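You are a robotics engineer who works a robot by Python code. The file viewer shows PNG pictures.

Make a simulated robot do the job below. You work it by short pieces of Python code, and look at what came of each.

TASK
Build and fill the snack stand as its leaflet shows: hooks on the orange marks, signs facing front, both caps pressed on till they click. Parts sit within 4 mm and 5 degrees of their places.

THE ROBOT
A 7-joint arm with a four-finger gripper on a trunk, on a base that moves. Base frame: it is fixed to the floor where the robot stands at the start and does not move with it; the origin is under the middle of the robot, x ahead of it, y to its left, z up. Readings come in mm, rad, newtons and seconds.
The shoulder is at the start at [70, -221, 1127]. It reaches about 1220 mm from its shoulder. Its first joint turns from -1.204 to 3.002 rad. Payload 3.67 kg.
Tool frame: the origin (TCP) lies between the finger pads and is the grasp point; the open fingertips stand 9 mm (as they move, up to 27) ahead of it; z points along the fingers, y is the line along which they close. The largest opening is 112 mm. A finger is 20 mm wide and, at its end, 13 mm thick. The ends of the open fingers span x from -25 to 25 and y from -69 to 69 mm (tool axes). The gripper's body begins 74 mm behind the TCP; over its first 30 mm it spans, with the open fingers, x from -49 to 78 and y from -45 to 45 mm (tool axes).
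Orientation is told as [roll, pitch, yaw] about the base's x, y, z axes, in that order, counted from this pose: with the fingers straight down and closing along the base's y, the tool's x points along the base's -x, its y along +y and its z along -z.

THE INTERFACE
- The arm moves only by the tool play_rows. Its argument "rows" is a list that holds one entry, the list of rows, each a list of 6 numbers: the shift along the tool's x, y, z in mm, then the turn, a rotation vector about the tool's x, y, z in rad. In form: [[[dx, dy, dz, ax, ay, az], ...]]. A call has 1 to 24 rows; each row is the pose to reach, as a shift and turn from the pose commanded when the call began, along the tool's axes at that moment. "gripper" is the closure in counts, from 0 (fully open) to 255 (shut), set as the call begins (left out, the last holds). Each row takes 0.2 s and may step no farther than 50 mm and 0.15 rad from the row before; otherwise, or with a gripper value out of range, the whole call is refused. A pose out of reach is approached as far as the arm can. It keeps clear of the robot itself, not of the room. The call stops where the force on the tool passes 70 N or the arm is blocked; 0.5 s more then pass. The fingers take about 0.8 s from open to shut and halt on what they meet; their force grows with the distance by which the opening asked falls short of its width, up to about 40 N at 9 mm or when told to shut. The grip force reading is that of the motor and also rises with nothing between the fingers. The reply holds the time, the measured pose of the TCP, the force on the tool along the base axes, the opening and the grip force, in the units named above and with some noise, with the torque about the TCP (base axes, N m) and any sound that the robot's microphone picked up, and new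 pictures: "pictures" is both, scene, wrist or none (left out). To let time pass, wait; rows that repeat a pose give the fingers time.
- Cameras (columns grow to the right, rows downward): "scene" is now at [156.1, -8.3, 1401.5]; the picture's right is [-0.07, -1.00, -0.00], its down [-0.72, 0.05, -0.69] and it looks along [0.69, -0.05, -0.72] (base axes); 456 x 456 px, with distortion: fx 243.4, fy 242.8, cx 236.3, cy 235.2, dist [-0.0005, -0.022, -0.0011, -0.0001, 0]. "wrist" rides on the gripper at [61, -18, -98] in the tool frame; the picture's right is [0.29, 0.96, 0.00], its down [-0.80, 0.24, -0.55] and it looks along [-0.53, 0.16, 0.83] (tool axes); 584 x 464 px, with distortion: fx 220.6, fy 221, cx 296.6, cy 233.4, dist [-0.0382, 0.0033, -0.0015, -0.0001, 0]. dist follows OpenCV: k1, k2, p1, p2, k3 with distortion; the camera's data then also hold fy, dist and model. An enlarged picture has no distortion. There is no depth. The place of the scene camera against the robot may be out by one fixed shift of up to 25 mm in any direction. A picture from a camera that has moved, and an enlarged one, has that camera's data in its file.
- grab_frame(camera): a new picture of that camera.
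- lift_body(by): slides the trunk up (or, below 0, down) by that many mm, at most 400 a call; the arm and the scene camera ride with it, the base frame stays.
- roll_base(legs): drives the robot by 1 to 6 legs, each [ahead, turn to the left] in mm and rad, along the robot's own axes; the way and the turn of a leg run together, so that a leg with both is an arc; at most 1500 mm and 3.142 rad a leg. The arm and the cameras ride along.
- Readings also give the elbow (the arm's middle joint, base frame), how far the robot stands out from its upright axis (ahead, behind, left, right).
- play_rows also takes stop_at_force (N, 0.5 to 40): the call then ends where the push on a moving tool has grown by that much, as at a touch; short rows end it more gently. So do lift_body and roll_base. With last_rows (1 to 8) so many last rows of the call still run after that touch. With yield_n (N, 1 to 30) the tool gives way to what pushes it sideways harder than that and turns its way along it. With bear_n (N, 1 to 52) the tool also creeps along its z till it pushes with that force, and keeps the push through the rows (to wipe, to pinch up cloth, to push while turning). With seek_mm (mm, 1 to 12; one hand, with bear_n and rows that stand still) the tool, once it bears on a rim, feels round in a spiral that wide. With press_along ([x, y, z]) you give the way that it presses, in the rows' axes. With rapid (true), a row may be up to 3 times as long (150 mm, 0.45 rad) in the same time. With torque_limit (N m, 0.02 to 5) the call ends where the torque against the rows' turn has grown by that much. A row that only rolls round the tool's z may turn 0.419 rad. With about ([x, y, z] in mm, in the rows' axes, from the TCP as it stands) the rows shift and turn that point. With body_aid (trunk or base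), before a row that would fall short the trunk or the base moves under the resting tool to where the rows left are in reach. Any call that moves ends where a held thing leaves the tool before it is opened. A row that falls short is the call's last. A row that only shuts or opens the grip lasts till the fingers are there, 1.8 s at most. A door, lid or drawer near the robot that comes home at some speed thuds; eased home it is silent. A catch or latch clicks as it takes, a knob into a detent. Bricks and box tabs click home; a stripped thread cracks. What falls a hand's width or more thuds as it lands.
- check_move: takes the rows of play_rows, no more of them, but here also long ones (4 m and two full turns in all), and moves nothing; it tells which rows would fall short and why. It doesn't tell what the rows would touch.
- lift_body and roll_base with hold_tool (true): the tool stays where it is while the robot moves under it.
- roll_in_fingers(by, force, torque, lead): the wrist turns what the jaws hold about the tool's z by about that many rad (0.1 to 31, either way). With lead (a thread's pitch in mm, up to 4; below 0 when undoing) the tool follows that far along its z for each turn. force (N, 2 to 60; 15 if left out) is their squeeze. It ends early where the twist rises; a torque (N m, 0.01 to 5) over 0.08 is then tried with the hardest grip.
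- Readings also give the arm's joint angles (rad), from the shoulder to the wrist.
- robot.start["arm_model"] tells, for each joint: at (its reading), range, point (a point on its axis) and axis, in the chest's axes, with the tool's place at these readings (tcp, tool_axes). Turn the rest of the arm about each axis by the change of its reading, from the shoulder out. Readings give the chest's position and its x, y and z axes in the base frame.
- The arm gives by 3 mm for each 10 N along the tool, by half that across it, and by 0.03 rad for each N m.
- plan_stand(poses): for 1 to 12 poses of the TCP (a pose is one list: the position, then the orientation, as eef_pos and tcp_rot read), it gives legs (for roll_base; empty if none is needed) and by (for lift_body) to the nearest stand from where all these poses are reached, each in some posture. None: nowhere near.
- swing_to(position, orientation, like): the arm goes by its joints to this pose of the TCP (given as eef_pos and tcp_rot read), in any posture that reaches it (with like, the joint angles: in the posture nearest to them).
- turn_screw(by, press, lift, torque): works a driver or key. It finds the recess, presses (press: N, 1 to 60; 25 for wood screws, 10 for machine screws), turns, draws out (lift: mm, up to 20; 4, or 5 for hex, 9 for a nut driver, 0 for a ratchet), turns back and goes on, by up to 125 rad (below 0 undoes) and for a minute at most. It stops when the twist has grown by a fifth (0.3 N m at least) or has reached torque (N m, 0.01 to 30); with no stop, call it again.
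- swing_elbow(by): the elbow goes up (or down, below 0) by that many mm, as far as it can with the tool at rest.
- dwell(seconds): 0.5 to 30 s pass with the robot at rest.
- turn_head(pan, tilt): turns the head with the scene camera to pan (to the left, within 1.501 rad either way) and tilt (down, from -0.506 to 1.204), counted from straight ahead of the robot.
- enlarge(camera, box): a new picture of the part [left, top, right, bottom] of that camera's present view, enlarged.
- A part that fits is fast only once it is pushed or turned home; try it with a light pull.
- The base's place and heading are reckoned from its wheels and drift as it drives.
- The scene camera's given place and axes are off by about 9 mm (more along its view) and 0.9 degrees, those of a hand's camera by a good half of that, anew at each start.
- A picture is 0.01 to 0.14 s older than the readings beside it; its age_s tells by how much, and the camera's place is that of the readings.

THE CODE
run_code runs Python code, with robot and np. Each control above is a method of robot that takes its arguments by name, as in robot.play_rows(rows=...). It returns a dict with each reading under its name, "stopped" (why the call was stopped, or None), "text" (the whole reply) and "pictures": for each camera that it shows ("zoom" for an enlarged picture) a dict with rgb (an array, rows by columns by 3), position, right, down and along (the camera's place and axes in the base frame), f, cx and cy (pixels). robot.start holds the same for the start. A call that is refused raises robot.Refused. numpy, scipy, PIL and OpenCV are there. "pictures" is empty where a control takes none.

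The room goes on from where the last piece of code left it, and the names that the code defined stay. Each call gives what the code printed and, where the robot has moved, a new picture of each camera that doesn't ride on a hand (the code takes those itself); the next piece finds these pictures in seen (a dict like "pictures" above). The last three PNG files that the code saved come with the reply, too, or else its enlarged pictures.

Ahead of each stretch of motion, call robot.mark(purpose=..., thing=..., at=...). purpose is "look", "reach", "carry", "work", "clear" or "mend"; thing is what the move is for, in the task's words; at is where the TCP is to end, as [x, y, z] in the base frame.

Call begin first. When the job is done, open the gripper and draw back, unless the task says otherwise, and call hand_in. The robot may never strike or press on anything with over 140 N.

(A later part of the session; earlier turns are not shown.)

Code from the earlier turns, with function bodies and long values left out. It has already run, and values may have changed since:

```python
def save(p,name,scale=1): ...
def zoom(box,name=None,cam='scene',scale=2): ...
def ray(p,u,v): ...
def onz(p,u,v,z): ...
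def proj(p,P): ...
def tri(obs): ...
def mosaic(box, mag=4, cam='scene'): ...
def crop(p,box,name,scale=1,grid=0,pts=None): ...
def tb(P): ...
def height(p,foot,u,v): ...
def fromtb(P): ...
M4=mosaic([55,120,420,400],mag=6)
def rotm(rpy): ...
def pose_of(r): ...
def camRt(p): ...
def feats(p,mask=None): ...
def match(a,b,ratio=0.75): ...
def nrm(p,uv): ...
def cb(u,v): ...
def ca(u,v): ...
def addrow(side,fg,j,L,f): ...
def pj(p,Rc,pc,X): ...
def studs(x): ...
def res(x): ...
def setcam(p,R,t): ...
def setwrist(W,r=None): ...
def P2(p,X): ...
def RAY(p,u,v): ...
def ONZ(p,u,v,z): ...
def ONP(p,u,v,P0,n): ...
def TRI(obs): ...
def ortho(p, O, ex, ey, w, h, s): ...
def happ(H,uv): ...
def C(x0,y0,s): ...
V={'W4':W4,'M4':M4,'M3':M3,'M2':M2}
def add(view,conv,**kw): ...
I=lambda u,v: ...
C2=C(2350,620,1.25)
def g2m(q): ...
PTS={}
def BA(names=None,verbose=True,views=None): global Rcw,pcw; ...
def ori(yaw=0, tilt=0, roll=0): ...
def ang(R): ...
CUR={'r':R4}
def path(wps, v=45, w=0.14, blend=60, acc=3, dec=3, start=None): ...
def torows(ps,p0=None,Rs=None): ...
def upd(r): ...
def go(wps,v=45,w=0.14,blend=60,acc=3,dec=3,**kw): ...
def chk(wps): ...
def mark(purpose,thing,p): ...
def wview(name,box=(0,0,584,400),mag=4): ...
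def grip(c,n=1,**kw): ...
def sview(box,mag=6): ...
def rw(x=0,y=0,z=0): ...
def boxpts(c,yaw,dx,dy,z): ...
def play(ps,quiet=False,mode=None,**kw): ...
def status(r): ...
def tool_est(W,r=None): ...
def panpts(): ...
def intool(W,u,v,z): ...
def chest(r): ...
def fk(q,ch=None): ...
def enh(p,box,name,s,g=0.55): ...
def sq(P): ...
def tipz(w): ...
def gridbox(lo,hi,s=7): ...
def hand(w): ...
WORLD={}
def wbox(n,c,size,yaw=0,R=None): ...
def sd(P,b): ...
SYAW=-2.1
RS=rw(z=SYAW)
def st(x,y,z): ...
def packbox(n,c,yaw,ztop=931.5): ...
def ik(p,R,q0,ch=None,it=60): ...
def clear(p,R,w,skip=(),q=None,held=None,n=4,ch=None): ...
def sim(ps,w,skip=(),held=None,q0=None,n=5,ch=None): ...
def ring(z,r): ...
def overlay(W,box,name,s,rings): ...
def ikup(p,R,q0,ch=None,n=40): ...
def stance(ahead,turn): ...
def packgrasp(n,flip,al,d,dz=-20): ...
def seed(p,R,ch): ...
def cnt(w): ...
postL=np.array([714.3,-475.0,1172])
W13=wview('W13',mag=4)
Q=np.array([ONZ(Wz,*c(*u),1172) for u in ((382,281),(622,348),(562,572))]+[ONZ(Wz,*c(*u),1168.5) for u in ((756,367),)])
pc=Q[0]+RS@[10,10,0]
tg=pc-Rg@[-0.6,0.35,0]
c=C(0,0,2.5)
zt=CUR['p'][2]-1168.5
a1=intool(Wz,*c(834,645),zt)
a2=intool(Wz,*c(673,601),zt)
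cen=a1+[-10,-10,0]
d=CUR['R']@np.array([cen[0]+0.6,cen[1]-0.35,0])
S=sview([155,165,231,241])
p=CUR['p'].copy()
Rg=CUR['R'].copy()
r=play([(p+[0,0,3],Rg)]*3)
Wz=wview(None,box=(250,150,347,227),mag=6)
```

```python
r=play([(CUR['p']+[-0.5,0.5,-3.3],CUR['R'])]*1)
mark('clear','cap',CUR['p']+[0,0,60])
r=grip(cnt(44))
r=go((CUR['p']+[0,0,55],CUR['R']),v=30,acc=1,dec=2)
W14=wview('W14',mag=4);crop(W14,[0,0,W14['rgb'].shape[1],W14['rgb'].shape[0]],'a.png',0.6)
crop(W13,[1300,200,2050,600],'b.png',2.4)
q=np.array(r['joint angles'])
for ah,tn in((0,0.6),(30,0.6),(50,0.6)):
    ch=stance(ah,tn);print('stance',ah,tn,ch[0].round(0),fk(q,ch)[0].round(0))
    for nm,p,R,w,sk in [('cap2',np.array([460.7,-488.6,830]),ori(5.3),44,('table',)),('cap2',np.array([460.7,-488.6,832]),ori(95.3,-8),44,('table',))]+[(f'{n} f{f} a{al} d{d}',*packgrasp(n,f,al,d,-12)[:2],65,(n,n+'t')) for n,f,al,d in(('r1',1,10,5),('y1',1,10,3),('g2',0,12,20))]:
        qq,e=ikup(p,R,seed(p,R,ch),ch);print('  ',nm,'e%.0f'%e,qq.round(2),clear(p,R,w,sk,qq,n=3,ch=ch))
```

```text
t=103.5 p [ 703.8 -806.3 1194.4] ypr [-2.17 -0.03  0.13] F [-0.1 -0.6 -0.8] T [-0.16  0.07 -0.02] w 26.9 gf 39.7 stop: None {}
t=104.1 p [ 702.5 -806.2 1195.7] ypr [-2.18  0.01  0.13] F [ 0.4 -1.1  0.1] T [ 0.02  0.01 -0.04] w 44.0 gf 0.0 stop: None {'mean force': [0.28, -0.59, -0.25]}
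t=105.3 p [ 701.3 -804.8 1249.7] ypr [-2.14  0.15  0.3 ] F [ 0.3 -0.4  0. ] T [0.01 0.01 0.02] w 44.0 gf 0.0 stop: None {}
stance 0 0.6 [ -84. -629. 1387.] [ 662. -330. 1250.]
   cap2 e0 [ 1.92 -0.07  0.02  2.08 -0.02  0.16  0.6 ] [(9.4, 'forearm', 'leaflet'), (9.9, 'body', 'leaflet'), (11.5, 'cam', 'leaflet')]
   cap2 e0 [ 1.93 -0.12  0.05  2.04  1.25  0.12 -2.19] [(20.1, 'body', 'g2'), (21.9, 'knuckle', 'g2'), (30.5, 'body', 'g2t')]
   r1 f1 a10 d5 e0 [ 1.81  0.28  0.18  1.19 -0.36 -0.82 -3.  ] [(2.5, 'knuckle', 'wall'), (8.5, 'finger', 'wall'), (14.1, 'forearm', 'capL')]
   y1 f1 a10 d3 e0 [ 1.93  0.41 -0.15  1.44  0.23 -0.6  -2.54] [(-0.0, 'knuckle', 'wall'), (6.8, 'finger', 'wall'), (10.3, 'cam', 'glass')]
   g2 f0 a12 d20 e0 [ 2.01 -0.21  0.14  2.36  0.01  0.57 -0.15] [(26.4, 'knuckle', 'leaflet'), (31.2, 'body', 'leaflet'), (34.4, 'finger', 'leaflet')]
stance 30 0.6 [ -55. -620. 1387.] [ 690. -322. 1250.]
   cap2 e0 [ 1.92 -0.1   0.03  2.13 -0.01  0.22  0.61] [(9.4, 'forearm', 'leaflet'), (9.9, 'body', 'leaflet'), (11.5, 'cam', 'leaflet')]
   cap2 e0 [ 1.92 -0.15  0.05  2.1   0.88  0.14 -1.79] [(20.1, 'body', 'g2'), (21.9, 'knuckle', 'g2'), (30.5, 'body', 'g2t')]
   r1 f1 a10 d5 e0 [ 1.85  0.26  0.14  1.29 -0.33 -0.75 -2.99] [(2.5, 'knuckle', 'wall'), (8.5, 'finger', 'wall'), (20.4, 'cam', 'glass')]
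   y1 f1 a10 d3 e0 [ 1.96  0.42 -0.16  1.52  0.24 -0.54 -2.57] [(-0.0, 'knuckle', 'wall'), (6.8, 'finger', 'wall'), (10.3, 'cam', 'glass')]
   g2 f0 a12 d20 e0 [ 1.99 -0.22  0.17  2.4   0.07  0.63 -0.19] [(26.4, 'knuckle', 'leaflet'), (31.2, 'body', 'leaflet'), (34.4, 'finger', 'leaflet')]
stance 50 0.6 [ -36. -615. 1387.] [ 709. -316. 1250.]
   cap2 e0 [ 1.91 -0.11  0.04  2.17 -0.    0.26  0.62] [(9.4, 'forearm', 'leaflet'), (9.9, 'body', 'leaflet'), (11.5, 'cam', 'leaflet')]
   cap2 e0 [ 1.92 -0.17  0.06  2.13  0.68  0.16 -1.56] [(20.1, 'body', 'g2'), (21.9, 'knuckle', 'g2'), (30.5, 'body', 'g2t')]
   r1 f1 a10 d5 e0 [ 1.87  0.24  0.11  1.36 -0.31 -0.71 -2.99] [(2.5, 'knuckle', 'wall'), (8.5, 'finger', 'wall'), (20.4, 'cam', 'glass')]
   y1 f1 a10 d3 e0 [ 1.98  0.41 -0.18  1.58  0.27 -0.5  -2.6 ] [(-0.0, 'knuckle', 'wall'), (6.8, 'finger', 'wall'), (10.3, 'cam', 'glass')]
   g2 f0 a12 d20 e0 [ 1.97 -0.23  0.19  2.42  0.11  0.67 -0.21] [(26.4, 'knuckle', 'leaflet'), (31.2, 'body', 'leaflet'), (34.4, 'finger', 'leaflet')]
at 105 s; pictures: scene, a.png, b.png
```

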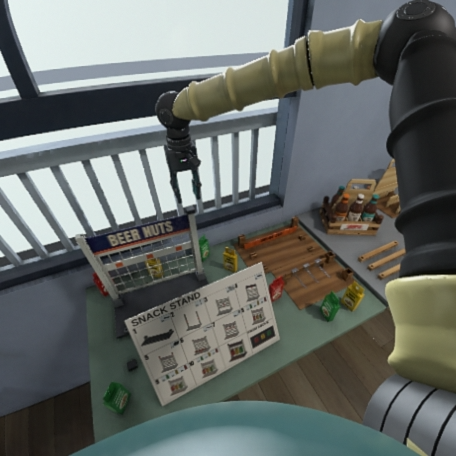

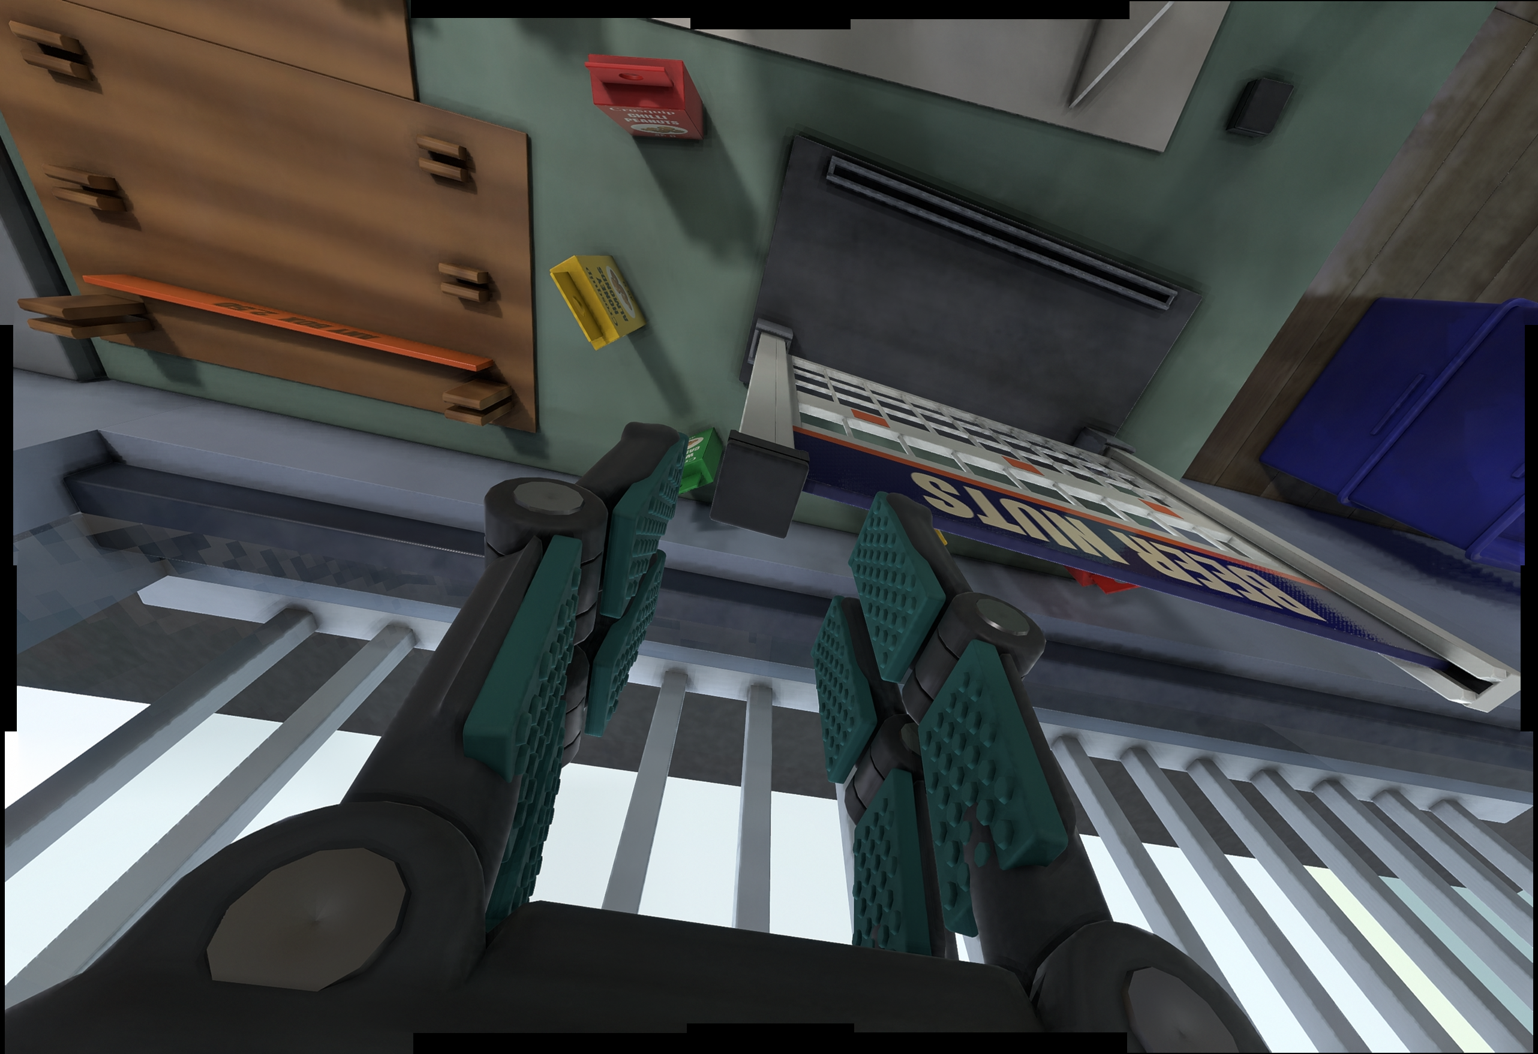

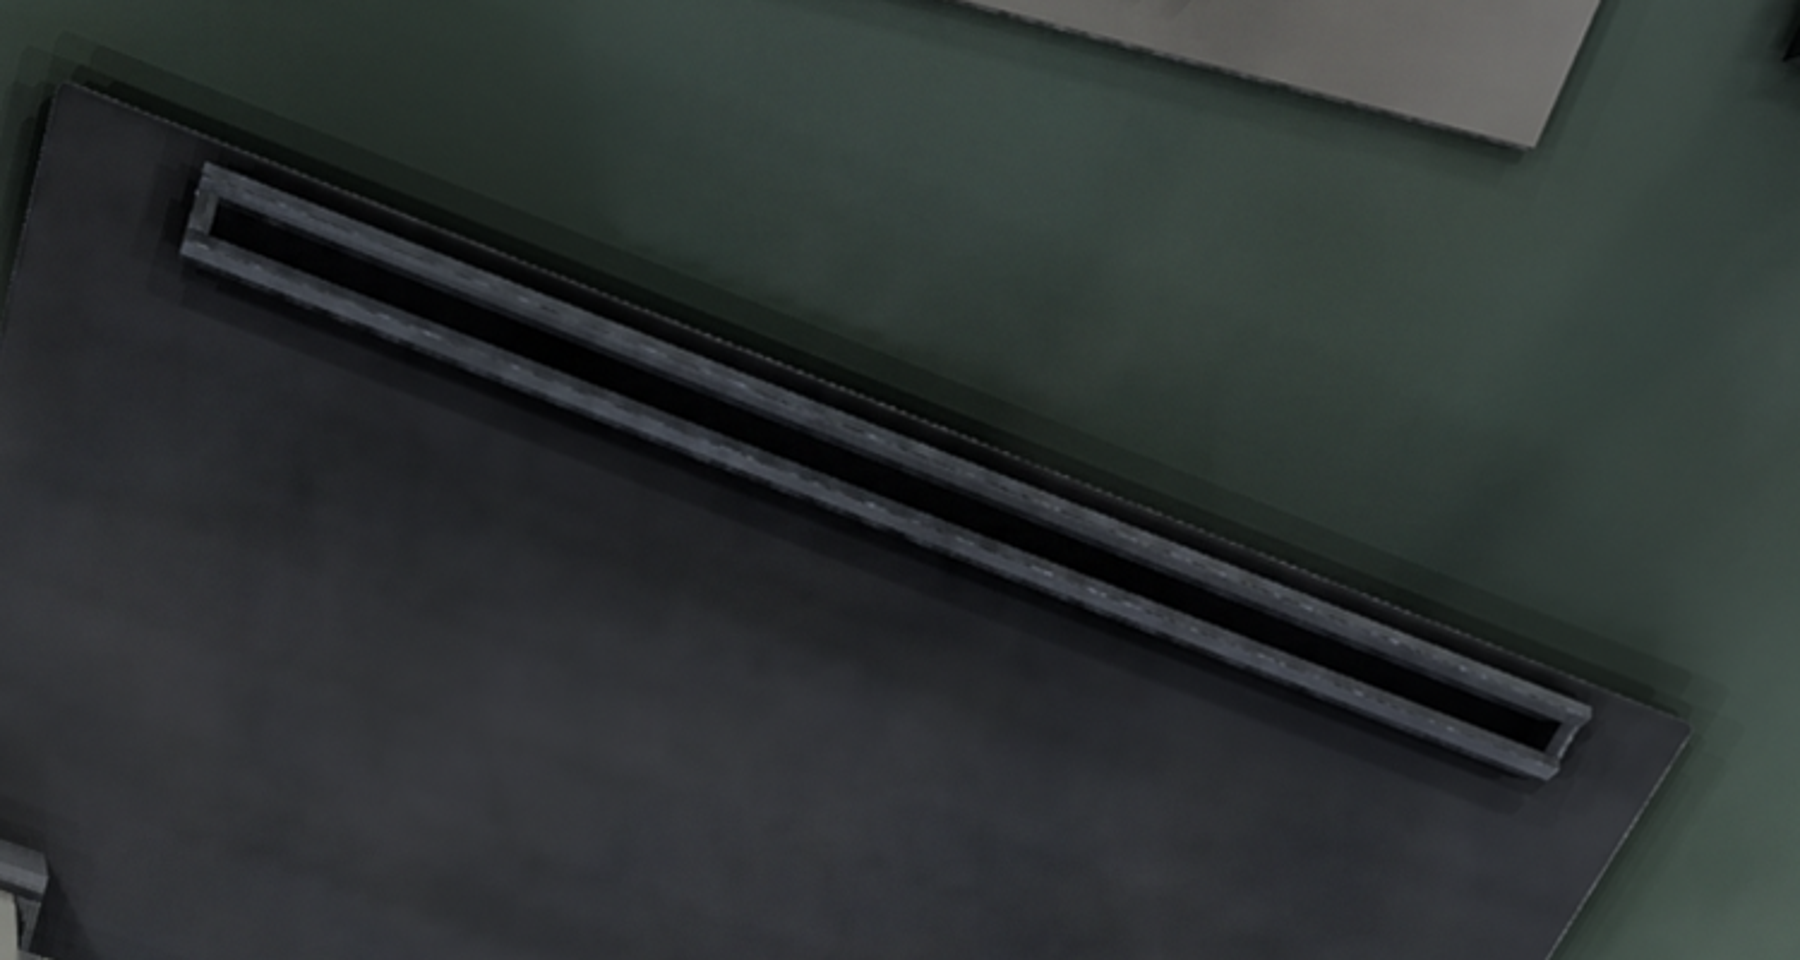

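```python
add('W13',C(1300,200,2.4),chFR=(207,166),chBR=(183,252),chFL=(1591,711),chBL=(1552,779),baseFL=(1692,729),baseFR=(60,84),footL=(1535,147))
add('W5',C(1750,800,2.2),chFR=(893,223),chBR=(864,270),chFL=(1629,532),chBL=(1592,561),baseFR=(787,157),footL=(1690,232))
add('W7',C(1400,500,2.2),chBL=(238,275),chFL=(290,295),footL=(674,122))
add('W4',C2,chFR=(196,851),chBR=(177,886),chFL=(801,1055),chBL=(783,1079))
add('W9',C(450,500,2),baseFR=(1114,88))
add('W12',C(0,0,.6),footL=(276,482))
BA()
print({n:PTS[n].round(1) for n in ('chFR','chBR','chFL','chBL','baseFL','baseFR','baseBL','baseBR','footL','stTL','stTR','sockL','sockR')})
SDR=M4['R']@M4['R0'].T;SDT=M4['t']-M4['t0']
ch=stance(40,0.6);q=np.array(r['joint angles'])
print([clear(*fk(q,stance(40*f,0.6*f))[:2],44,q=q,n=1,ch=stance(40*f,0.6*f)) for f in np.linspace(0,1,9)])
```

```text
mount [-0.333  0.79  -0.907  2.265  1.398  1.844]
W4 [-0.1 -0.3 -0.3 -0.  -0.4 -0.8] rms 0.93 []
M4 [ -9.7  -1.6 -16.4   0.   -2.5   5. ] rms 1.08 [('hLb', np.float64(2.7))]
M3 [ -7.7  -1.5 -16.9   1.   -1.6   3.4] rms 1.40 [('y3bf', np.float64(2.6)), ('r2L', np.float64(3.0)), ('y2b', np.float64(3.0))]
M2 [-41.6  11.4 -13.8  -0.1   0.4  24.1] rms 1.23 [('leafTR', np.float64(2.6))]
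W5 [ 0.1 -0.   0.1 -0.5  0.3  0.3] rms 1.01 [('hdTR', np.float64(3.2))]
W7 [-0.1 -0.1 -0.  -0.2 -0.2 -0.6] rms 1.47 [('sockL', np.float64(2.8))]
W8 [-0.1  0.2 -0.   0.2  0.2 -0.3] rms 0.74 []
W9 [ 0.4  0.4 -0.1  0.5 -0.4 -0.1] rms 0.80 []
W10 [-0.3 -0.1  0.3 -0.   1.3  0.2] rms 0.58 []
W11 [ 0.5  0.1 -0.1  0.1 -0.1  0.4] rms 0.68 []
W12 [-0.3 -0.   0.  -0.1  0.1 -0.2] rms 0.25 []
W13 [ 0.1 -0.1  0.1 -0.  -0.1 -0.3] rms 1.19 [('baseFR', np.float64(2.7))]
Traceback (most recent call last):
  File "code80", line 7, in <module>
    BA()
    ~~^^
  File "code17", line 56, in BA
    e=np.linalg.norm(pj(V[k],*cams[k],X[idx[k][0]])-idx[k][1],axis=1)
                     ~~~~~~~~~~~~~~~~~~~~~~~~~~~~~~^~~~~~~~~~
ValueError: operands could not be broadcast together with shapes (0,2) (0,)
at 105 s; pictures: none, as the robot has not moved
```

```python
V.pop('W14')
print({n:PTS[n].round(1) for n in ('chFR','chBR','chFL','chBL','baseFL','baseFR','baseBL','baseBR','footL','stTL','stTR','sockL','sockR')})
SDR=M4['R']@M4['R0'].T;SDT=M4['t']-M4['t0']
q=np.array(r['joint angles'])
print([clear(*fk(q,stance(40*f,0.6*f))[:2],44,q=q,n=1,ch=stance(40*f,0.6*f)) for f in np.linspace(0,1,9)])
```

```text
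{'chFR': array([ 567.5, -788.7,  819.3]), 'chBR': array([ 581.6, -790.2,  824.2]), 'chFL': array([ 580. , -480.5,  822.8]), 'chBL': array([ 592.9, -480.9,  823.6]), 'baseFL': array([ 576.2, -450.5,  812.3]), 'baseFR': array([ 562. , -820.4,  807. ]), 'baseBL': array([ 754. , -456.3,  811.3]), 'baseBR': array([ 741.5, -825.2,  814.1]), 'footL': array([ 498.9, -539.1,  802.7]), 'stTL': array([  782. , -1049.3,   838.1]), 'stTR': array([  789.4, -1349.3,   837.6]), 'sockL': array([ 714.2, -477. ,  859.1]), 'sockR': array([ 702.8, -804.4,  857.6])}
[[(46.4, 'finger', 'capR')], [(47.2, 'finger', 'capR')], [(65.9, 'finger', 'grid')], [(66.0, 'finger', 'grid')], [(58.6, 'finger', 'capL')], [(46.1, 'finger', 'capL')], [(45.9, 'finger', 'capL')], [(61.2, 'finger', 'capL')], [(109.4, 'finger', 'capL')]]
at 105 s; pictures: none, as the robot has not moved
```

```python
mark('reach','cap',[700,-320,1250])
before=(CUR['p'].copy(),CUR['R'].copy());r0=r
r=robot.roll_base(legs=[[40,0.6]]);upd(r);status(r);print(r['text'])
W15=wview('W15',mag=4);crop(W15,[0,0,W15['rgb'].shape[1],W15['rgb'].shape[0]],'a.png',0.75,pts=P2(W15,list(PTS.values())))
```

```text
t=107.5 p [ 697.7 -311.7 1249.7] ypr [32.87  0.15  0.29] F [-0.5 -0.2 -0.3] T [ 0.04 -0.03 -0.03] w 44.0 gf 0.0 stop: None {}
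clock: 107.5
eef_pos: [717.3, 263.3, 1249.8]
tcp_rot: [0.005, -0.002, 1.344]
wrist_force: [-0.2, -0.5, -0.3]
wrist_torque: [0.05, 0.01, -0.03]
gripper_width: 44.0
grasp_force: 0.0
joint angles: [2.168, 0.583, 0.869, 1.679, -1.087, -1.215, 0.86]
elbow: [961.2, -121.9, 1617.5]
trunk travel left (down, up): [-836.0, 4.0]
robot x, y, heading: [397.6, -476.7, 1.373]
stands out: [849.0, 280.0, 300.0, 584.0]
chest position: [398.3, -475.5, 1387.7]
chest axes: [[0.1956, 0.9807, 0.0006], [-0.9807, 0.1956, 0.001], [0.0009, -0.0008, 1.0]]
head pan, tilt: [-0.422, 0.749]
at 107 s; pictures: scene, a.png
```

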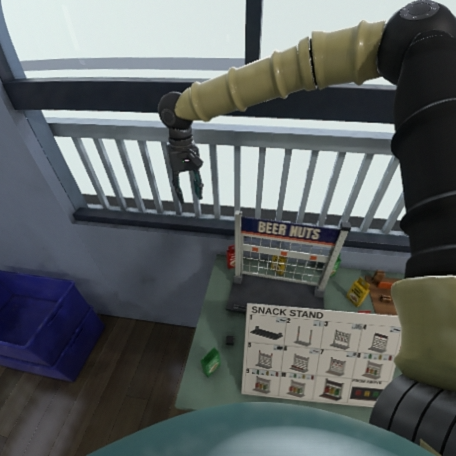

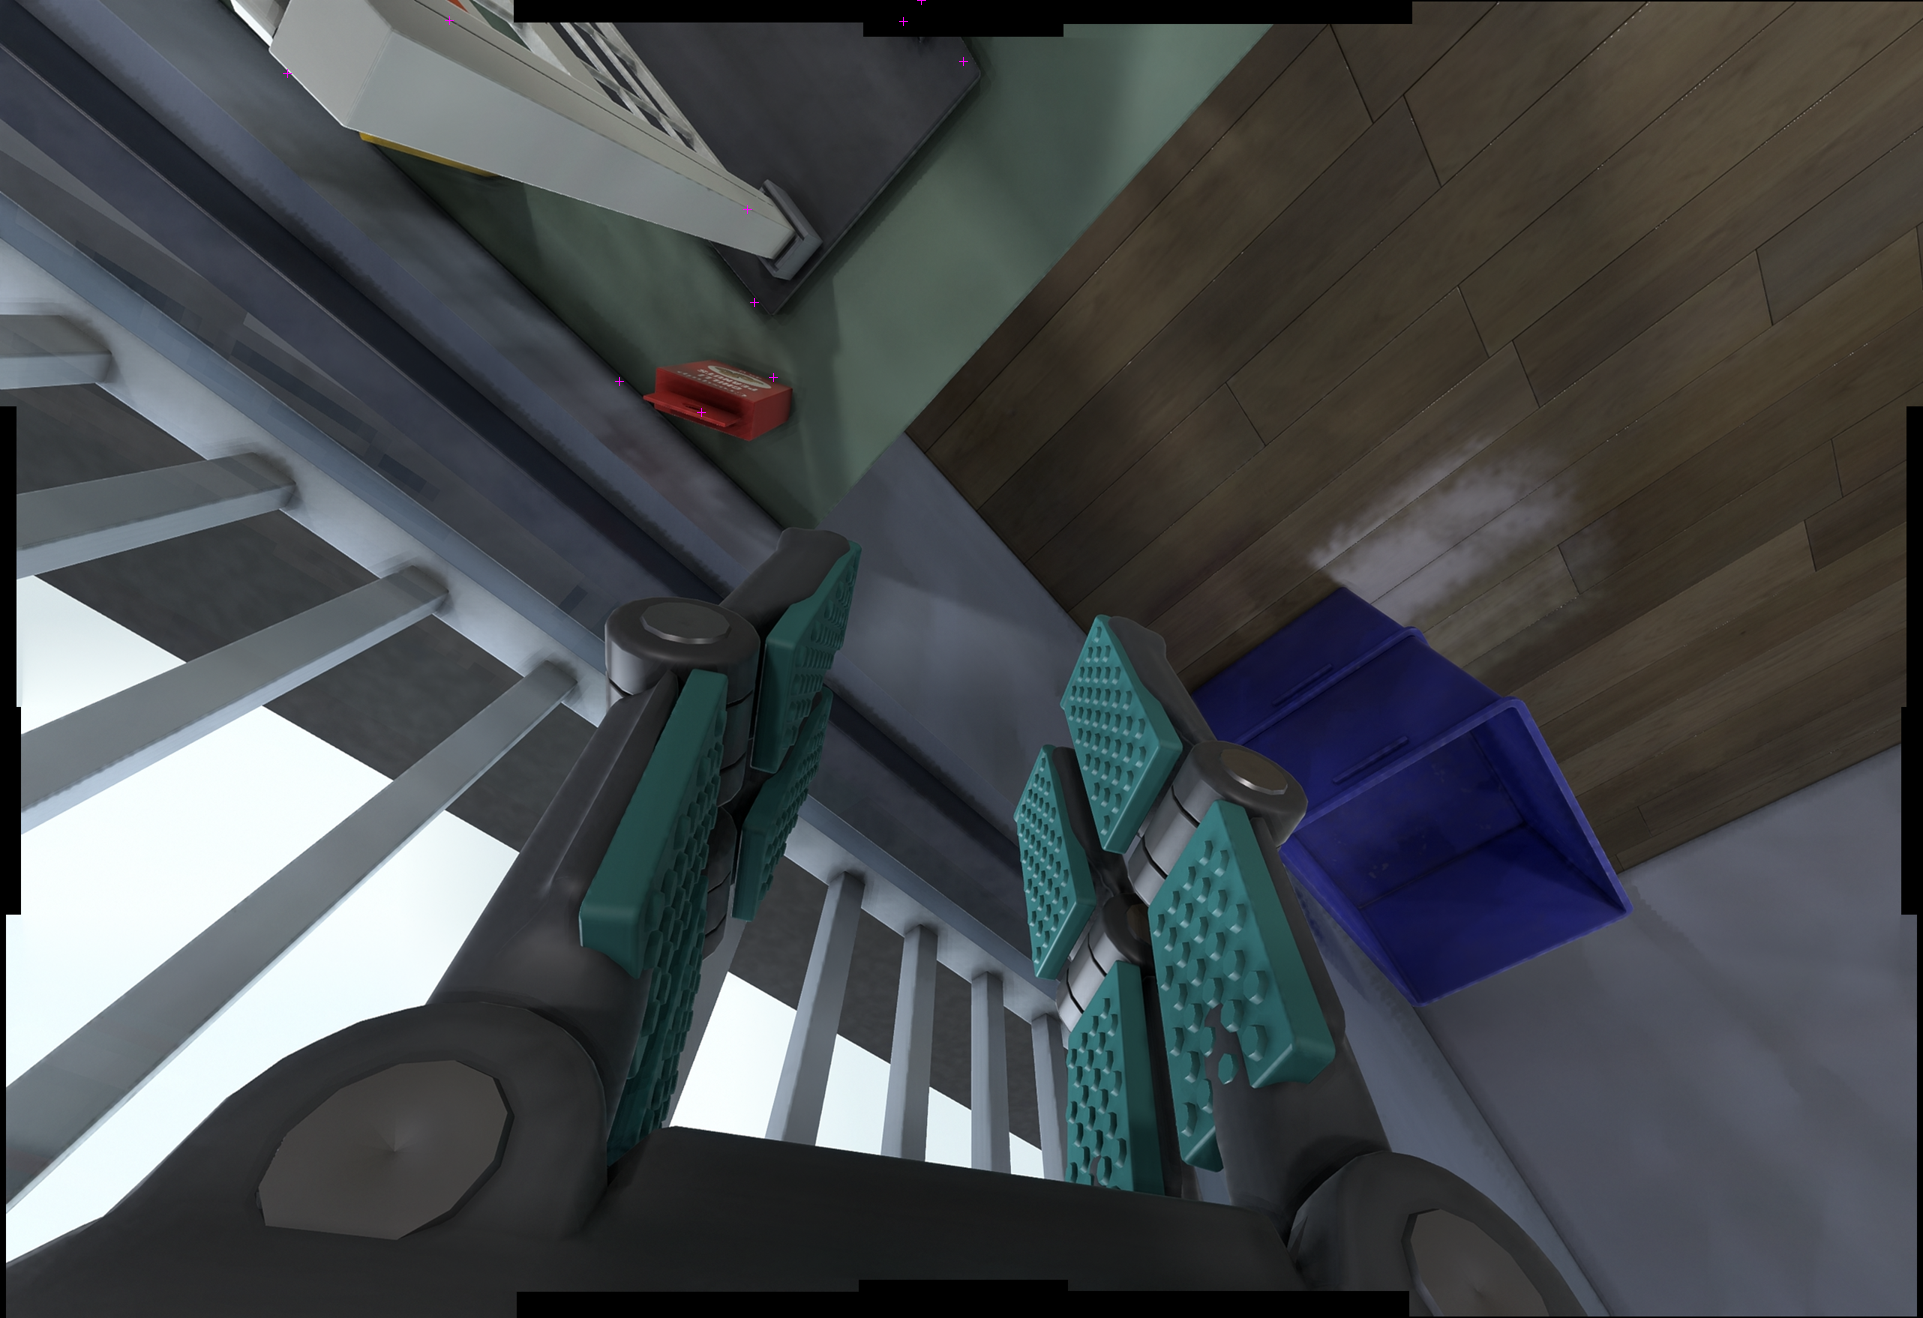

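```python
S15=mosaic([185,200,405,415],mag=6);save(S15,'a.png',1.2);print(S15['rgb'].shape)
crop(W15,[800,20,1400,620],'b.png',2.5)
crop(W15,[300,0,700,250],'c.png',3)
```

```text
(1328, 1358, 3)
at 107 s; pictures: a.png, b.png, c.png
```

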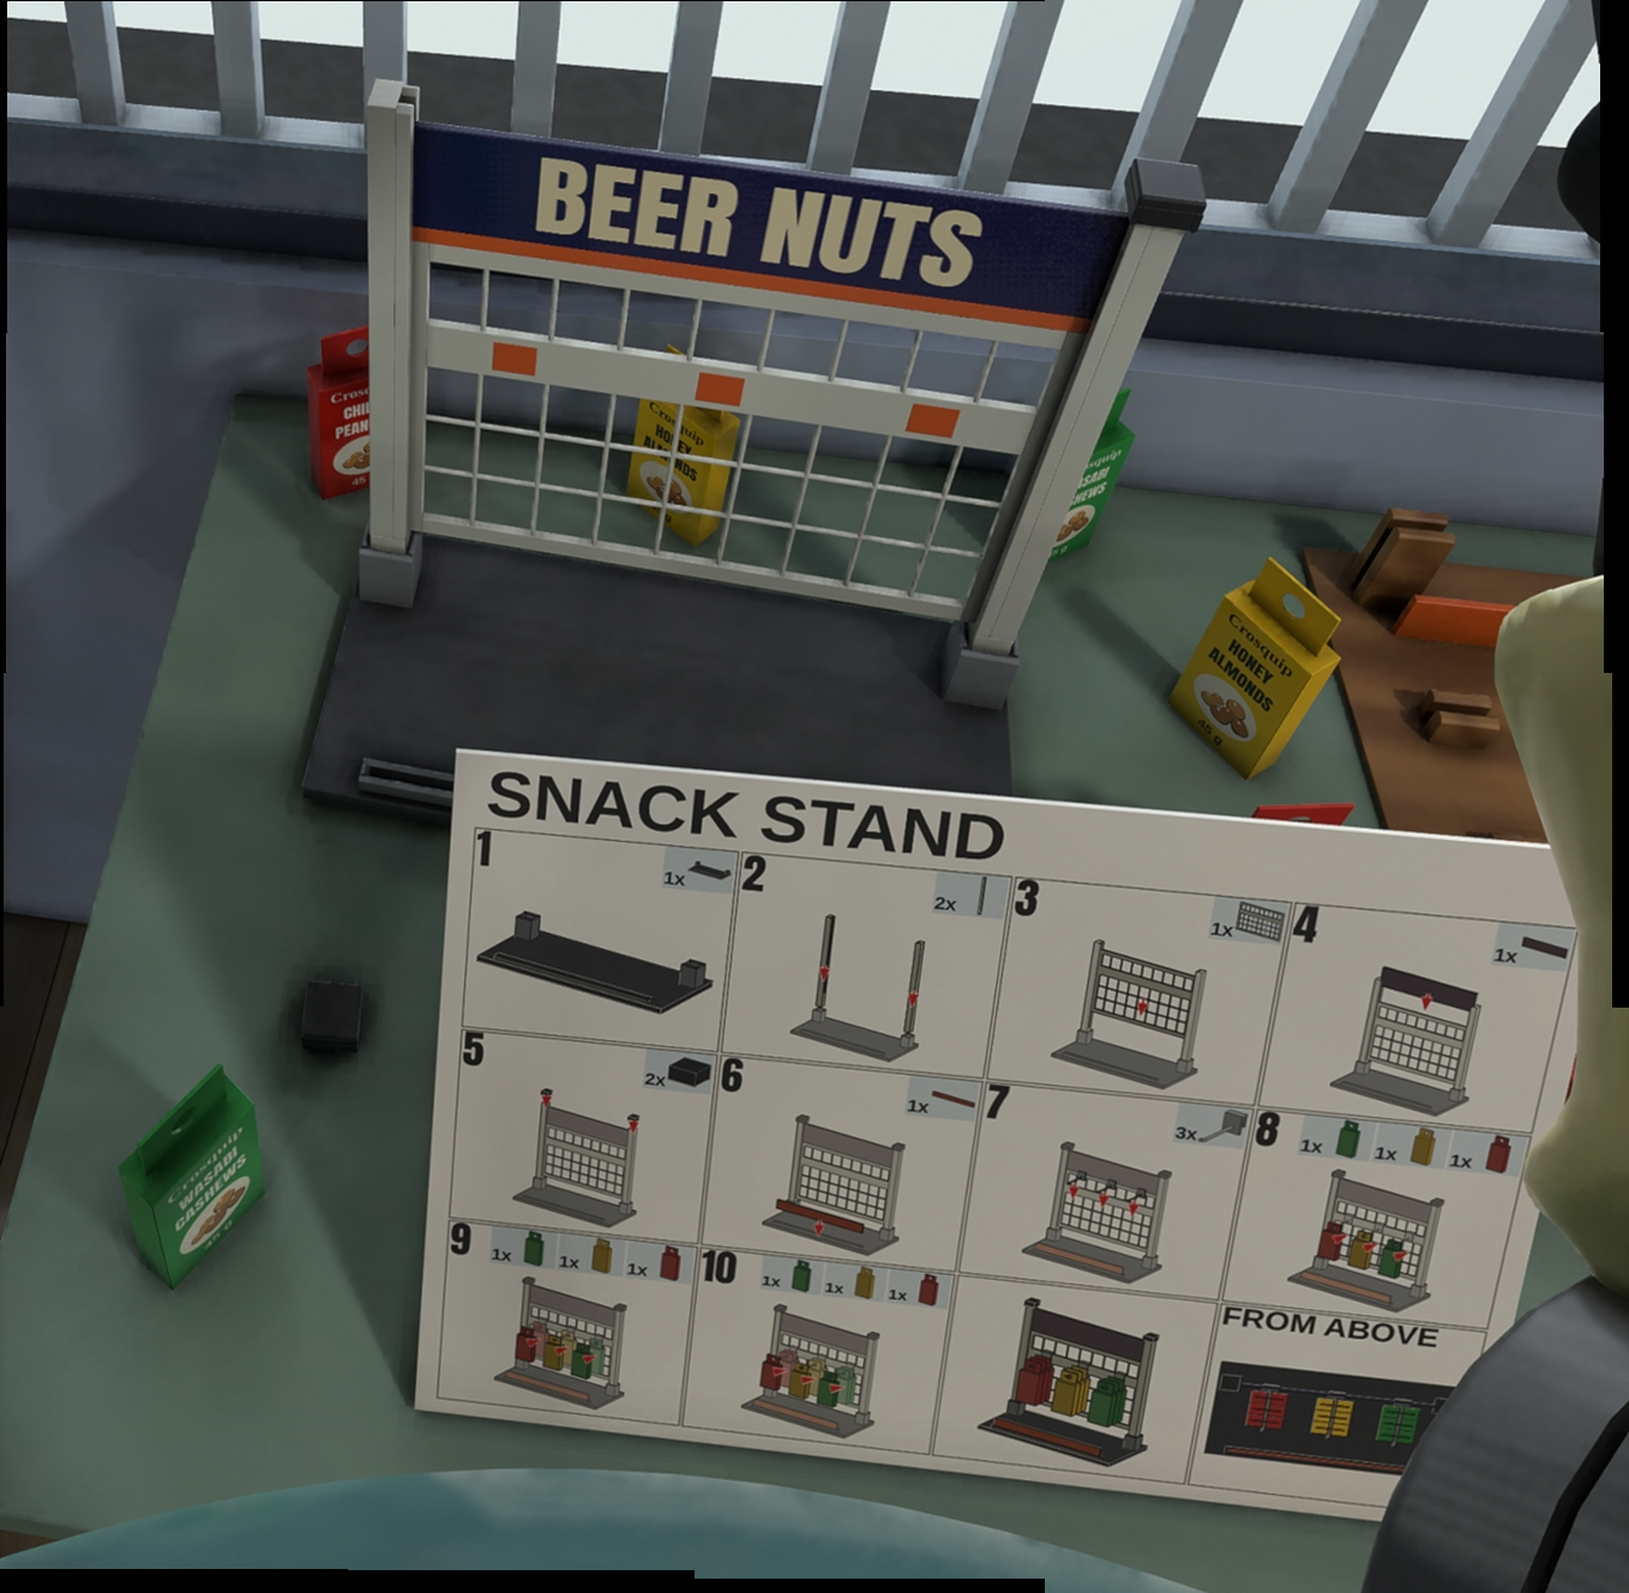

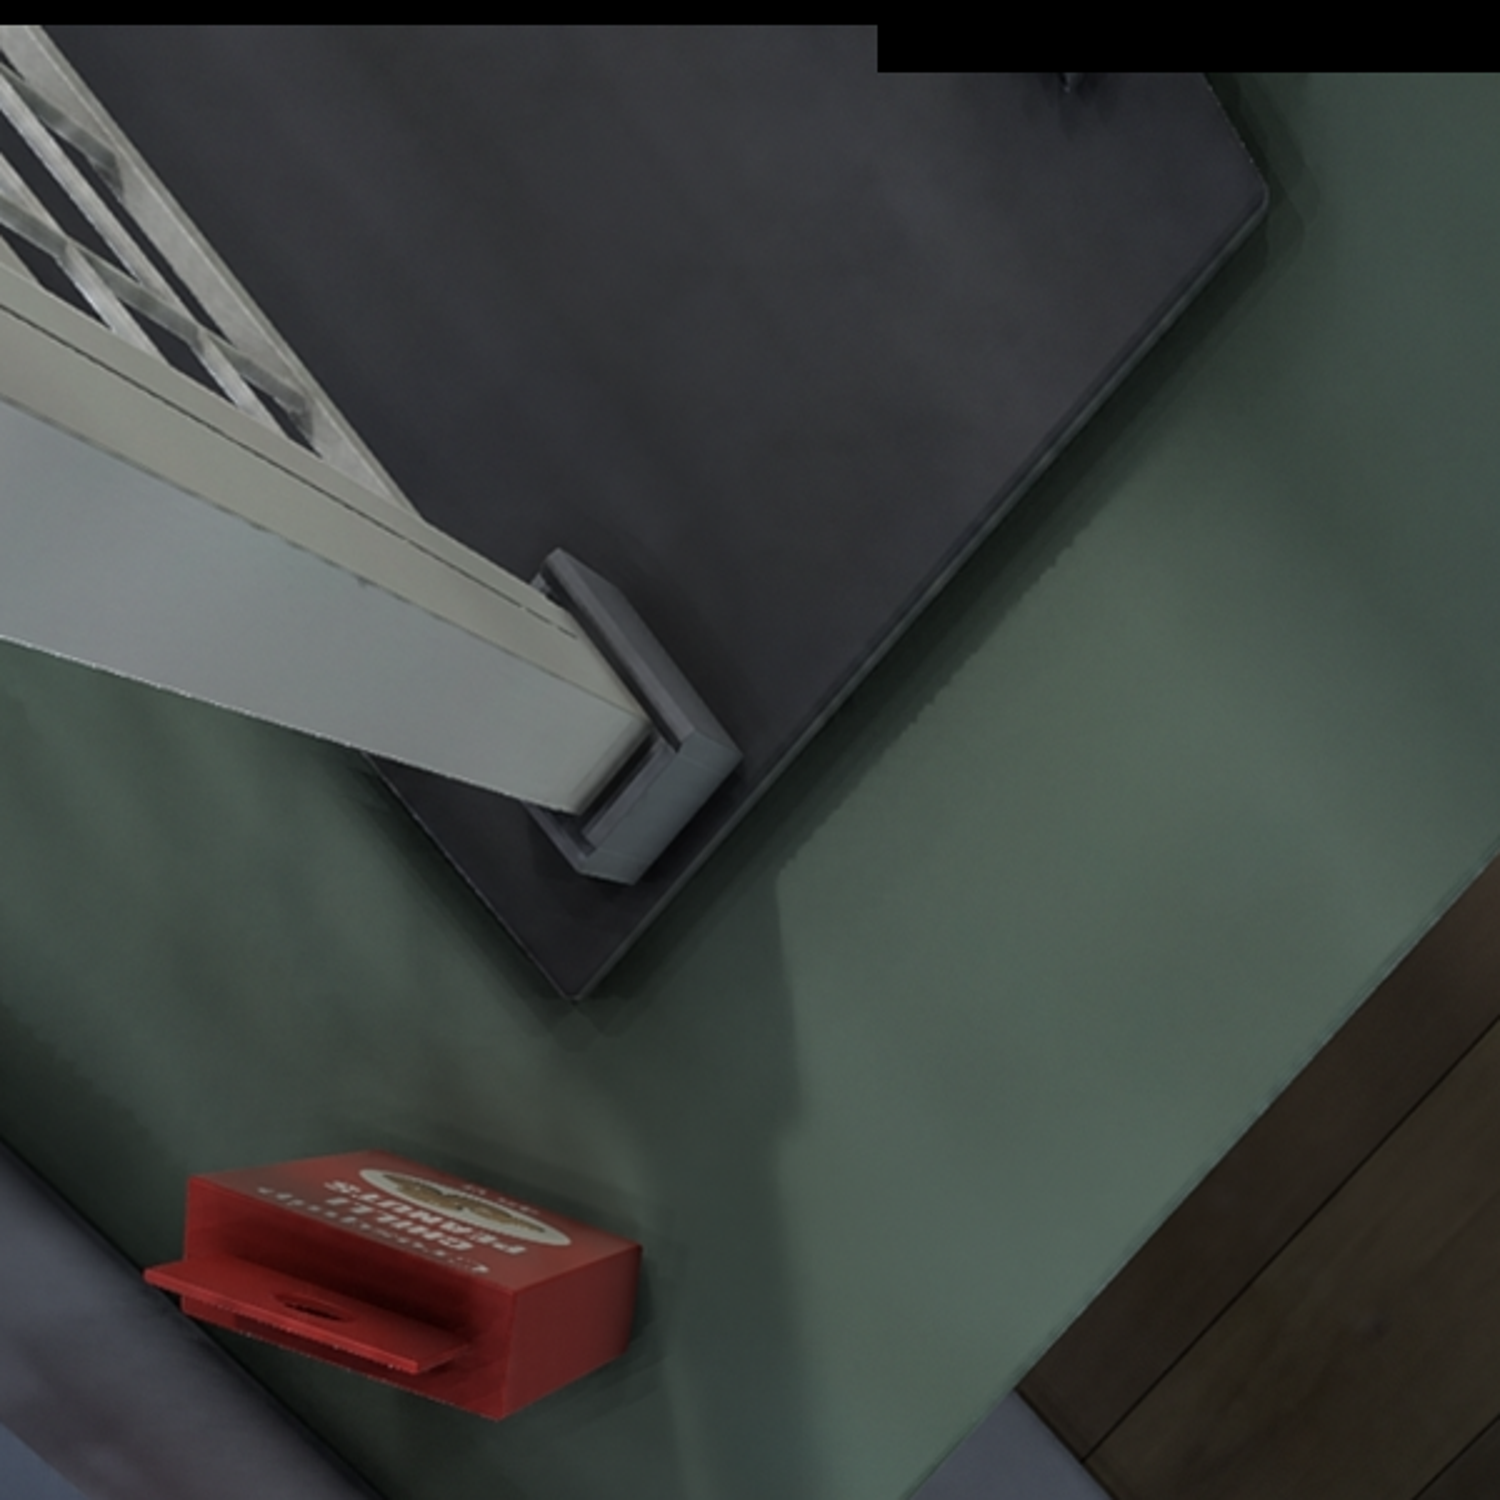

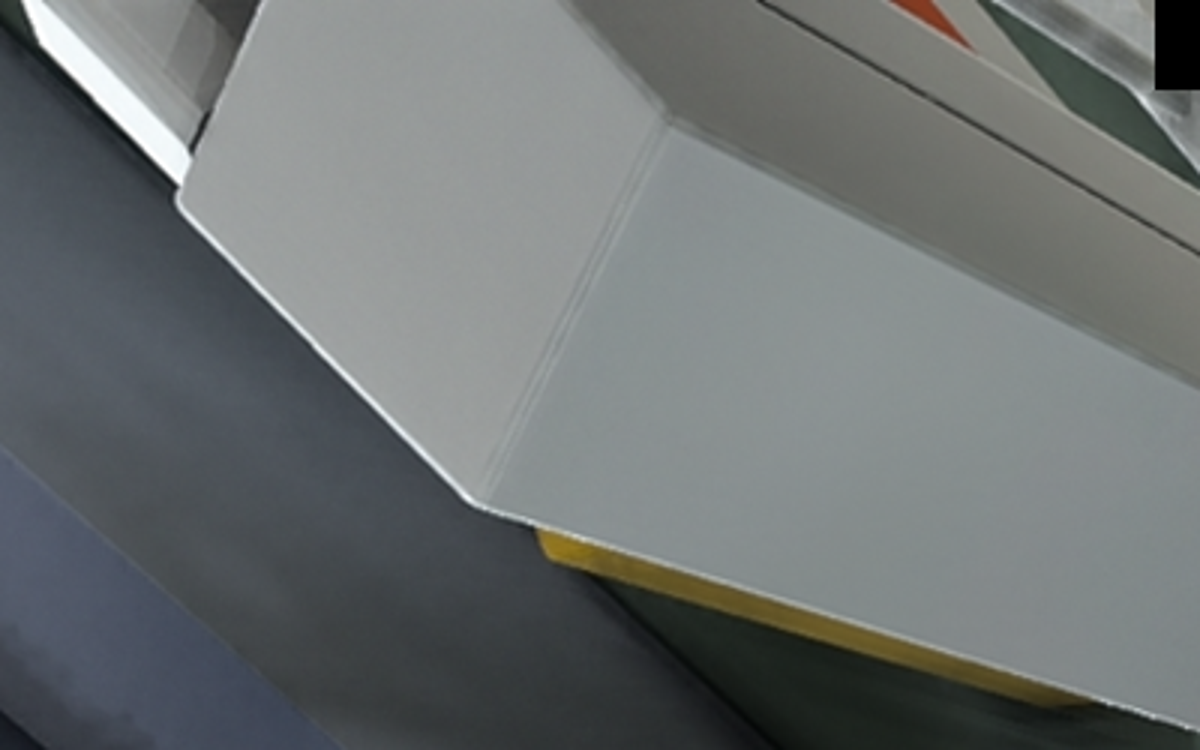

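```python
import inspect
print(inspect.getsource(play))
W=V.pop('W15'); W15=W
c1=C(800,20,2.5); c2=C(300,0,3)
pk={'baseFL':c1(1266,192),'baseBL':c1(573,1000),'r1R':c1(146,1277),'r1L':c1(416,1369),'r1b':c1(642,1246),'chBL':c1(1068,90)}
for n,q in pk.items(): print(n,np.round(q),P2(W,PTS[n]).round(), (ONZ(W,*q,PTS[n][2])-PTS[n]).round(1))
for q in [(670,118),(477,505),(176,201)]: print(ONZ(W,*c2(*q),1172).round(1))
print(postL, WORLD['postL'])
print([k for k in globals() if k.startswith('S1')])
print(W['rgb'].shape)
save(W,'a.png') if False else None
crop(W,(0,0,W['rgb'].shape[1],W['rgb'].shape[0]),'a.png',0.75)
crop(S15,(0,0,S15['rgb'].shape[1],S15['rgb'].shape[0]),'b.png',1.0)
print(S15['rgb'].shape)
```

```text
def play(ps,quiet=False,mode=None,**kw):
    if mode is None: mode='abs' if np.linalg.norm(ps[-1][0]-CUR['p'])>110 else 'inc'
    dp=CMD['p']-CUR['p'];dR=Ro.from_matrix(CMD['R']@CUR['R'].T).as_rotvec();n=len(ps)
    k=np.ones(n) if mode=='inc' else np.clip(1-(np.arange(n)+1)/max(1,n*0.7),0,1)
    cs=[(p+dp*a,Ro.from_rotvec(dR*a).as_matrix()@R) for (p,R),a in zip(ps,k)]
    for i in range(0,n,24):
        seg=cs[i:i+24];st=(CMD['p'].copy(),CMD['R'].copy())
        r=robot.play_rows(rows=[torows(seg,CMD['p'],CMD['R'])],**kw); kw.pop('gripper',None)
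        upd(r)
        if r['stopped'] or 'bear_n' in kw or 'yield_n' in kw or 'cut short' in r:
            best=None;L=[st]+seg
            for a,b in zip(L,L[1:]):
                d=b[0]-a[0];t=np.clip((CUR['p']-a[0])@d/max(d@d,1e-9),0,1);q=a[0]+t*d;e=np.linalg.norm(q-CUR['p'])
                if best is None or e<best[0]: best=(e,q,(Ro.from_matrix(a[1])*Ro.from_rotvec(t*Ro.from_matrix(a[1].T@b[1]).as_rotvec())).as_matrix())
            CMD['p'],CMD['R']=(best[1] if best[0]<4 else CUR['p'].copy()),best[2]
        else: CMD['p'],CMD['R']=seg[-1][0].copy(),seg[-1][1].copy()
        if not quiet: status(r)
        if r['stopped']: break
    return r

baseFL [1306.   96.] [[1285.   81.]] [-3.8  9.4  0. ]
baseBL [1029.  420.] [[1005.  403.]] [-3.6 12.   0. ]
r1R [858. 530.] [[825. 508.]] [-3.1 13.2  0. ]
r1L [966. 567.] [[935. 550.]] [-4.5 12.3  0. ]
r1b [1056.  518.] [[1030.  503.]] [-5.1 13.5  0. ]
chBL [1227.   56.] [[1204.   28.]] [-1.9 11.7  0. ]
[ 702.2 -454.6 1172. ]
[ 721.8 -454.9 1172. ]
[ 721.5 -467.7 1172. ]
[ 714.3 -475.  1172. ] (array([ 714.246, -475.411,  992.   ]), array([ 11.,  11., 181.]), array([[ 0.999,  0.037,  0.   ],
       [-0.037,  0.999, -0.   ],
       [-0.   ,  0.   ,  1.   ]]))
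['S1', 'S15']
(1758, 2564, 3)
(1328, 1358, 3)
at 107 s; pictures: a.png, b.png
```

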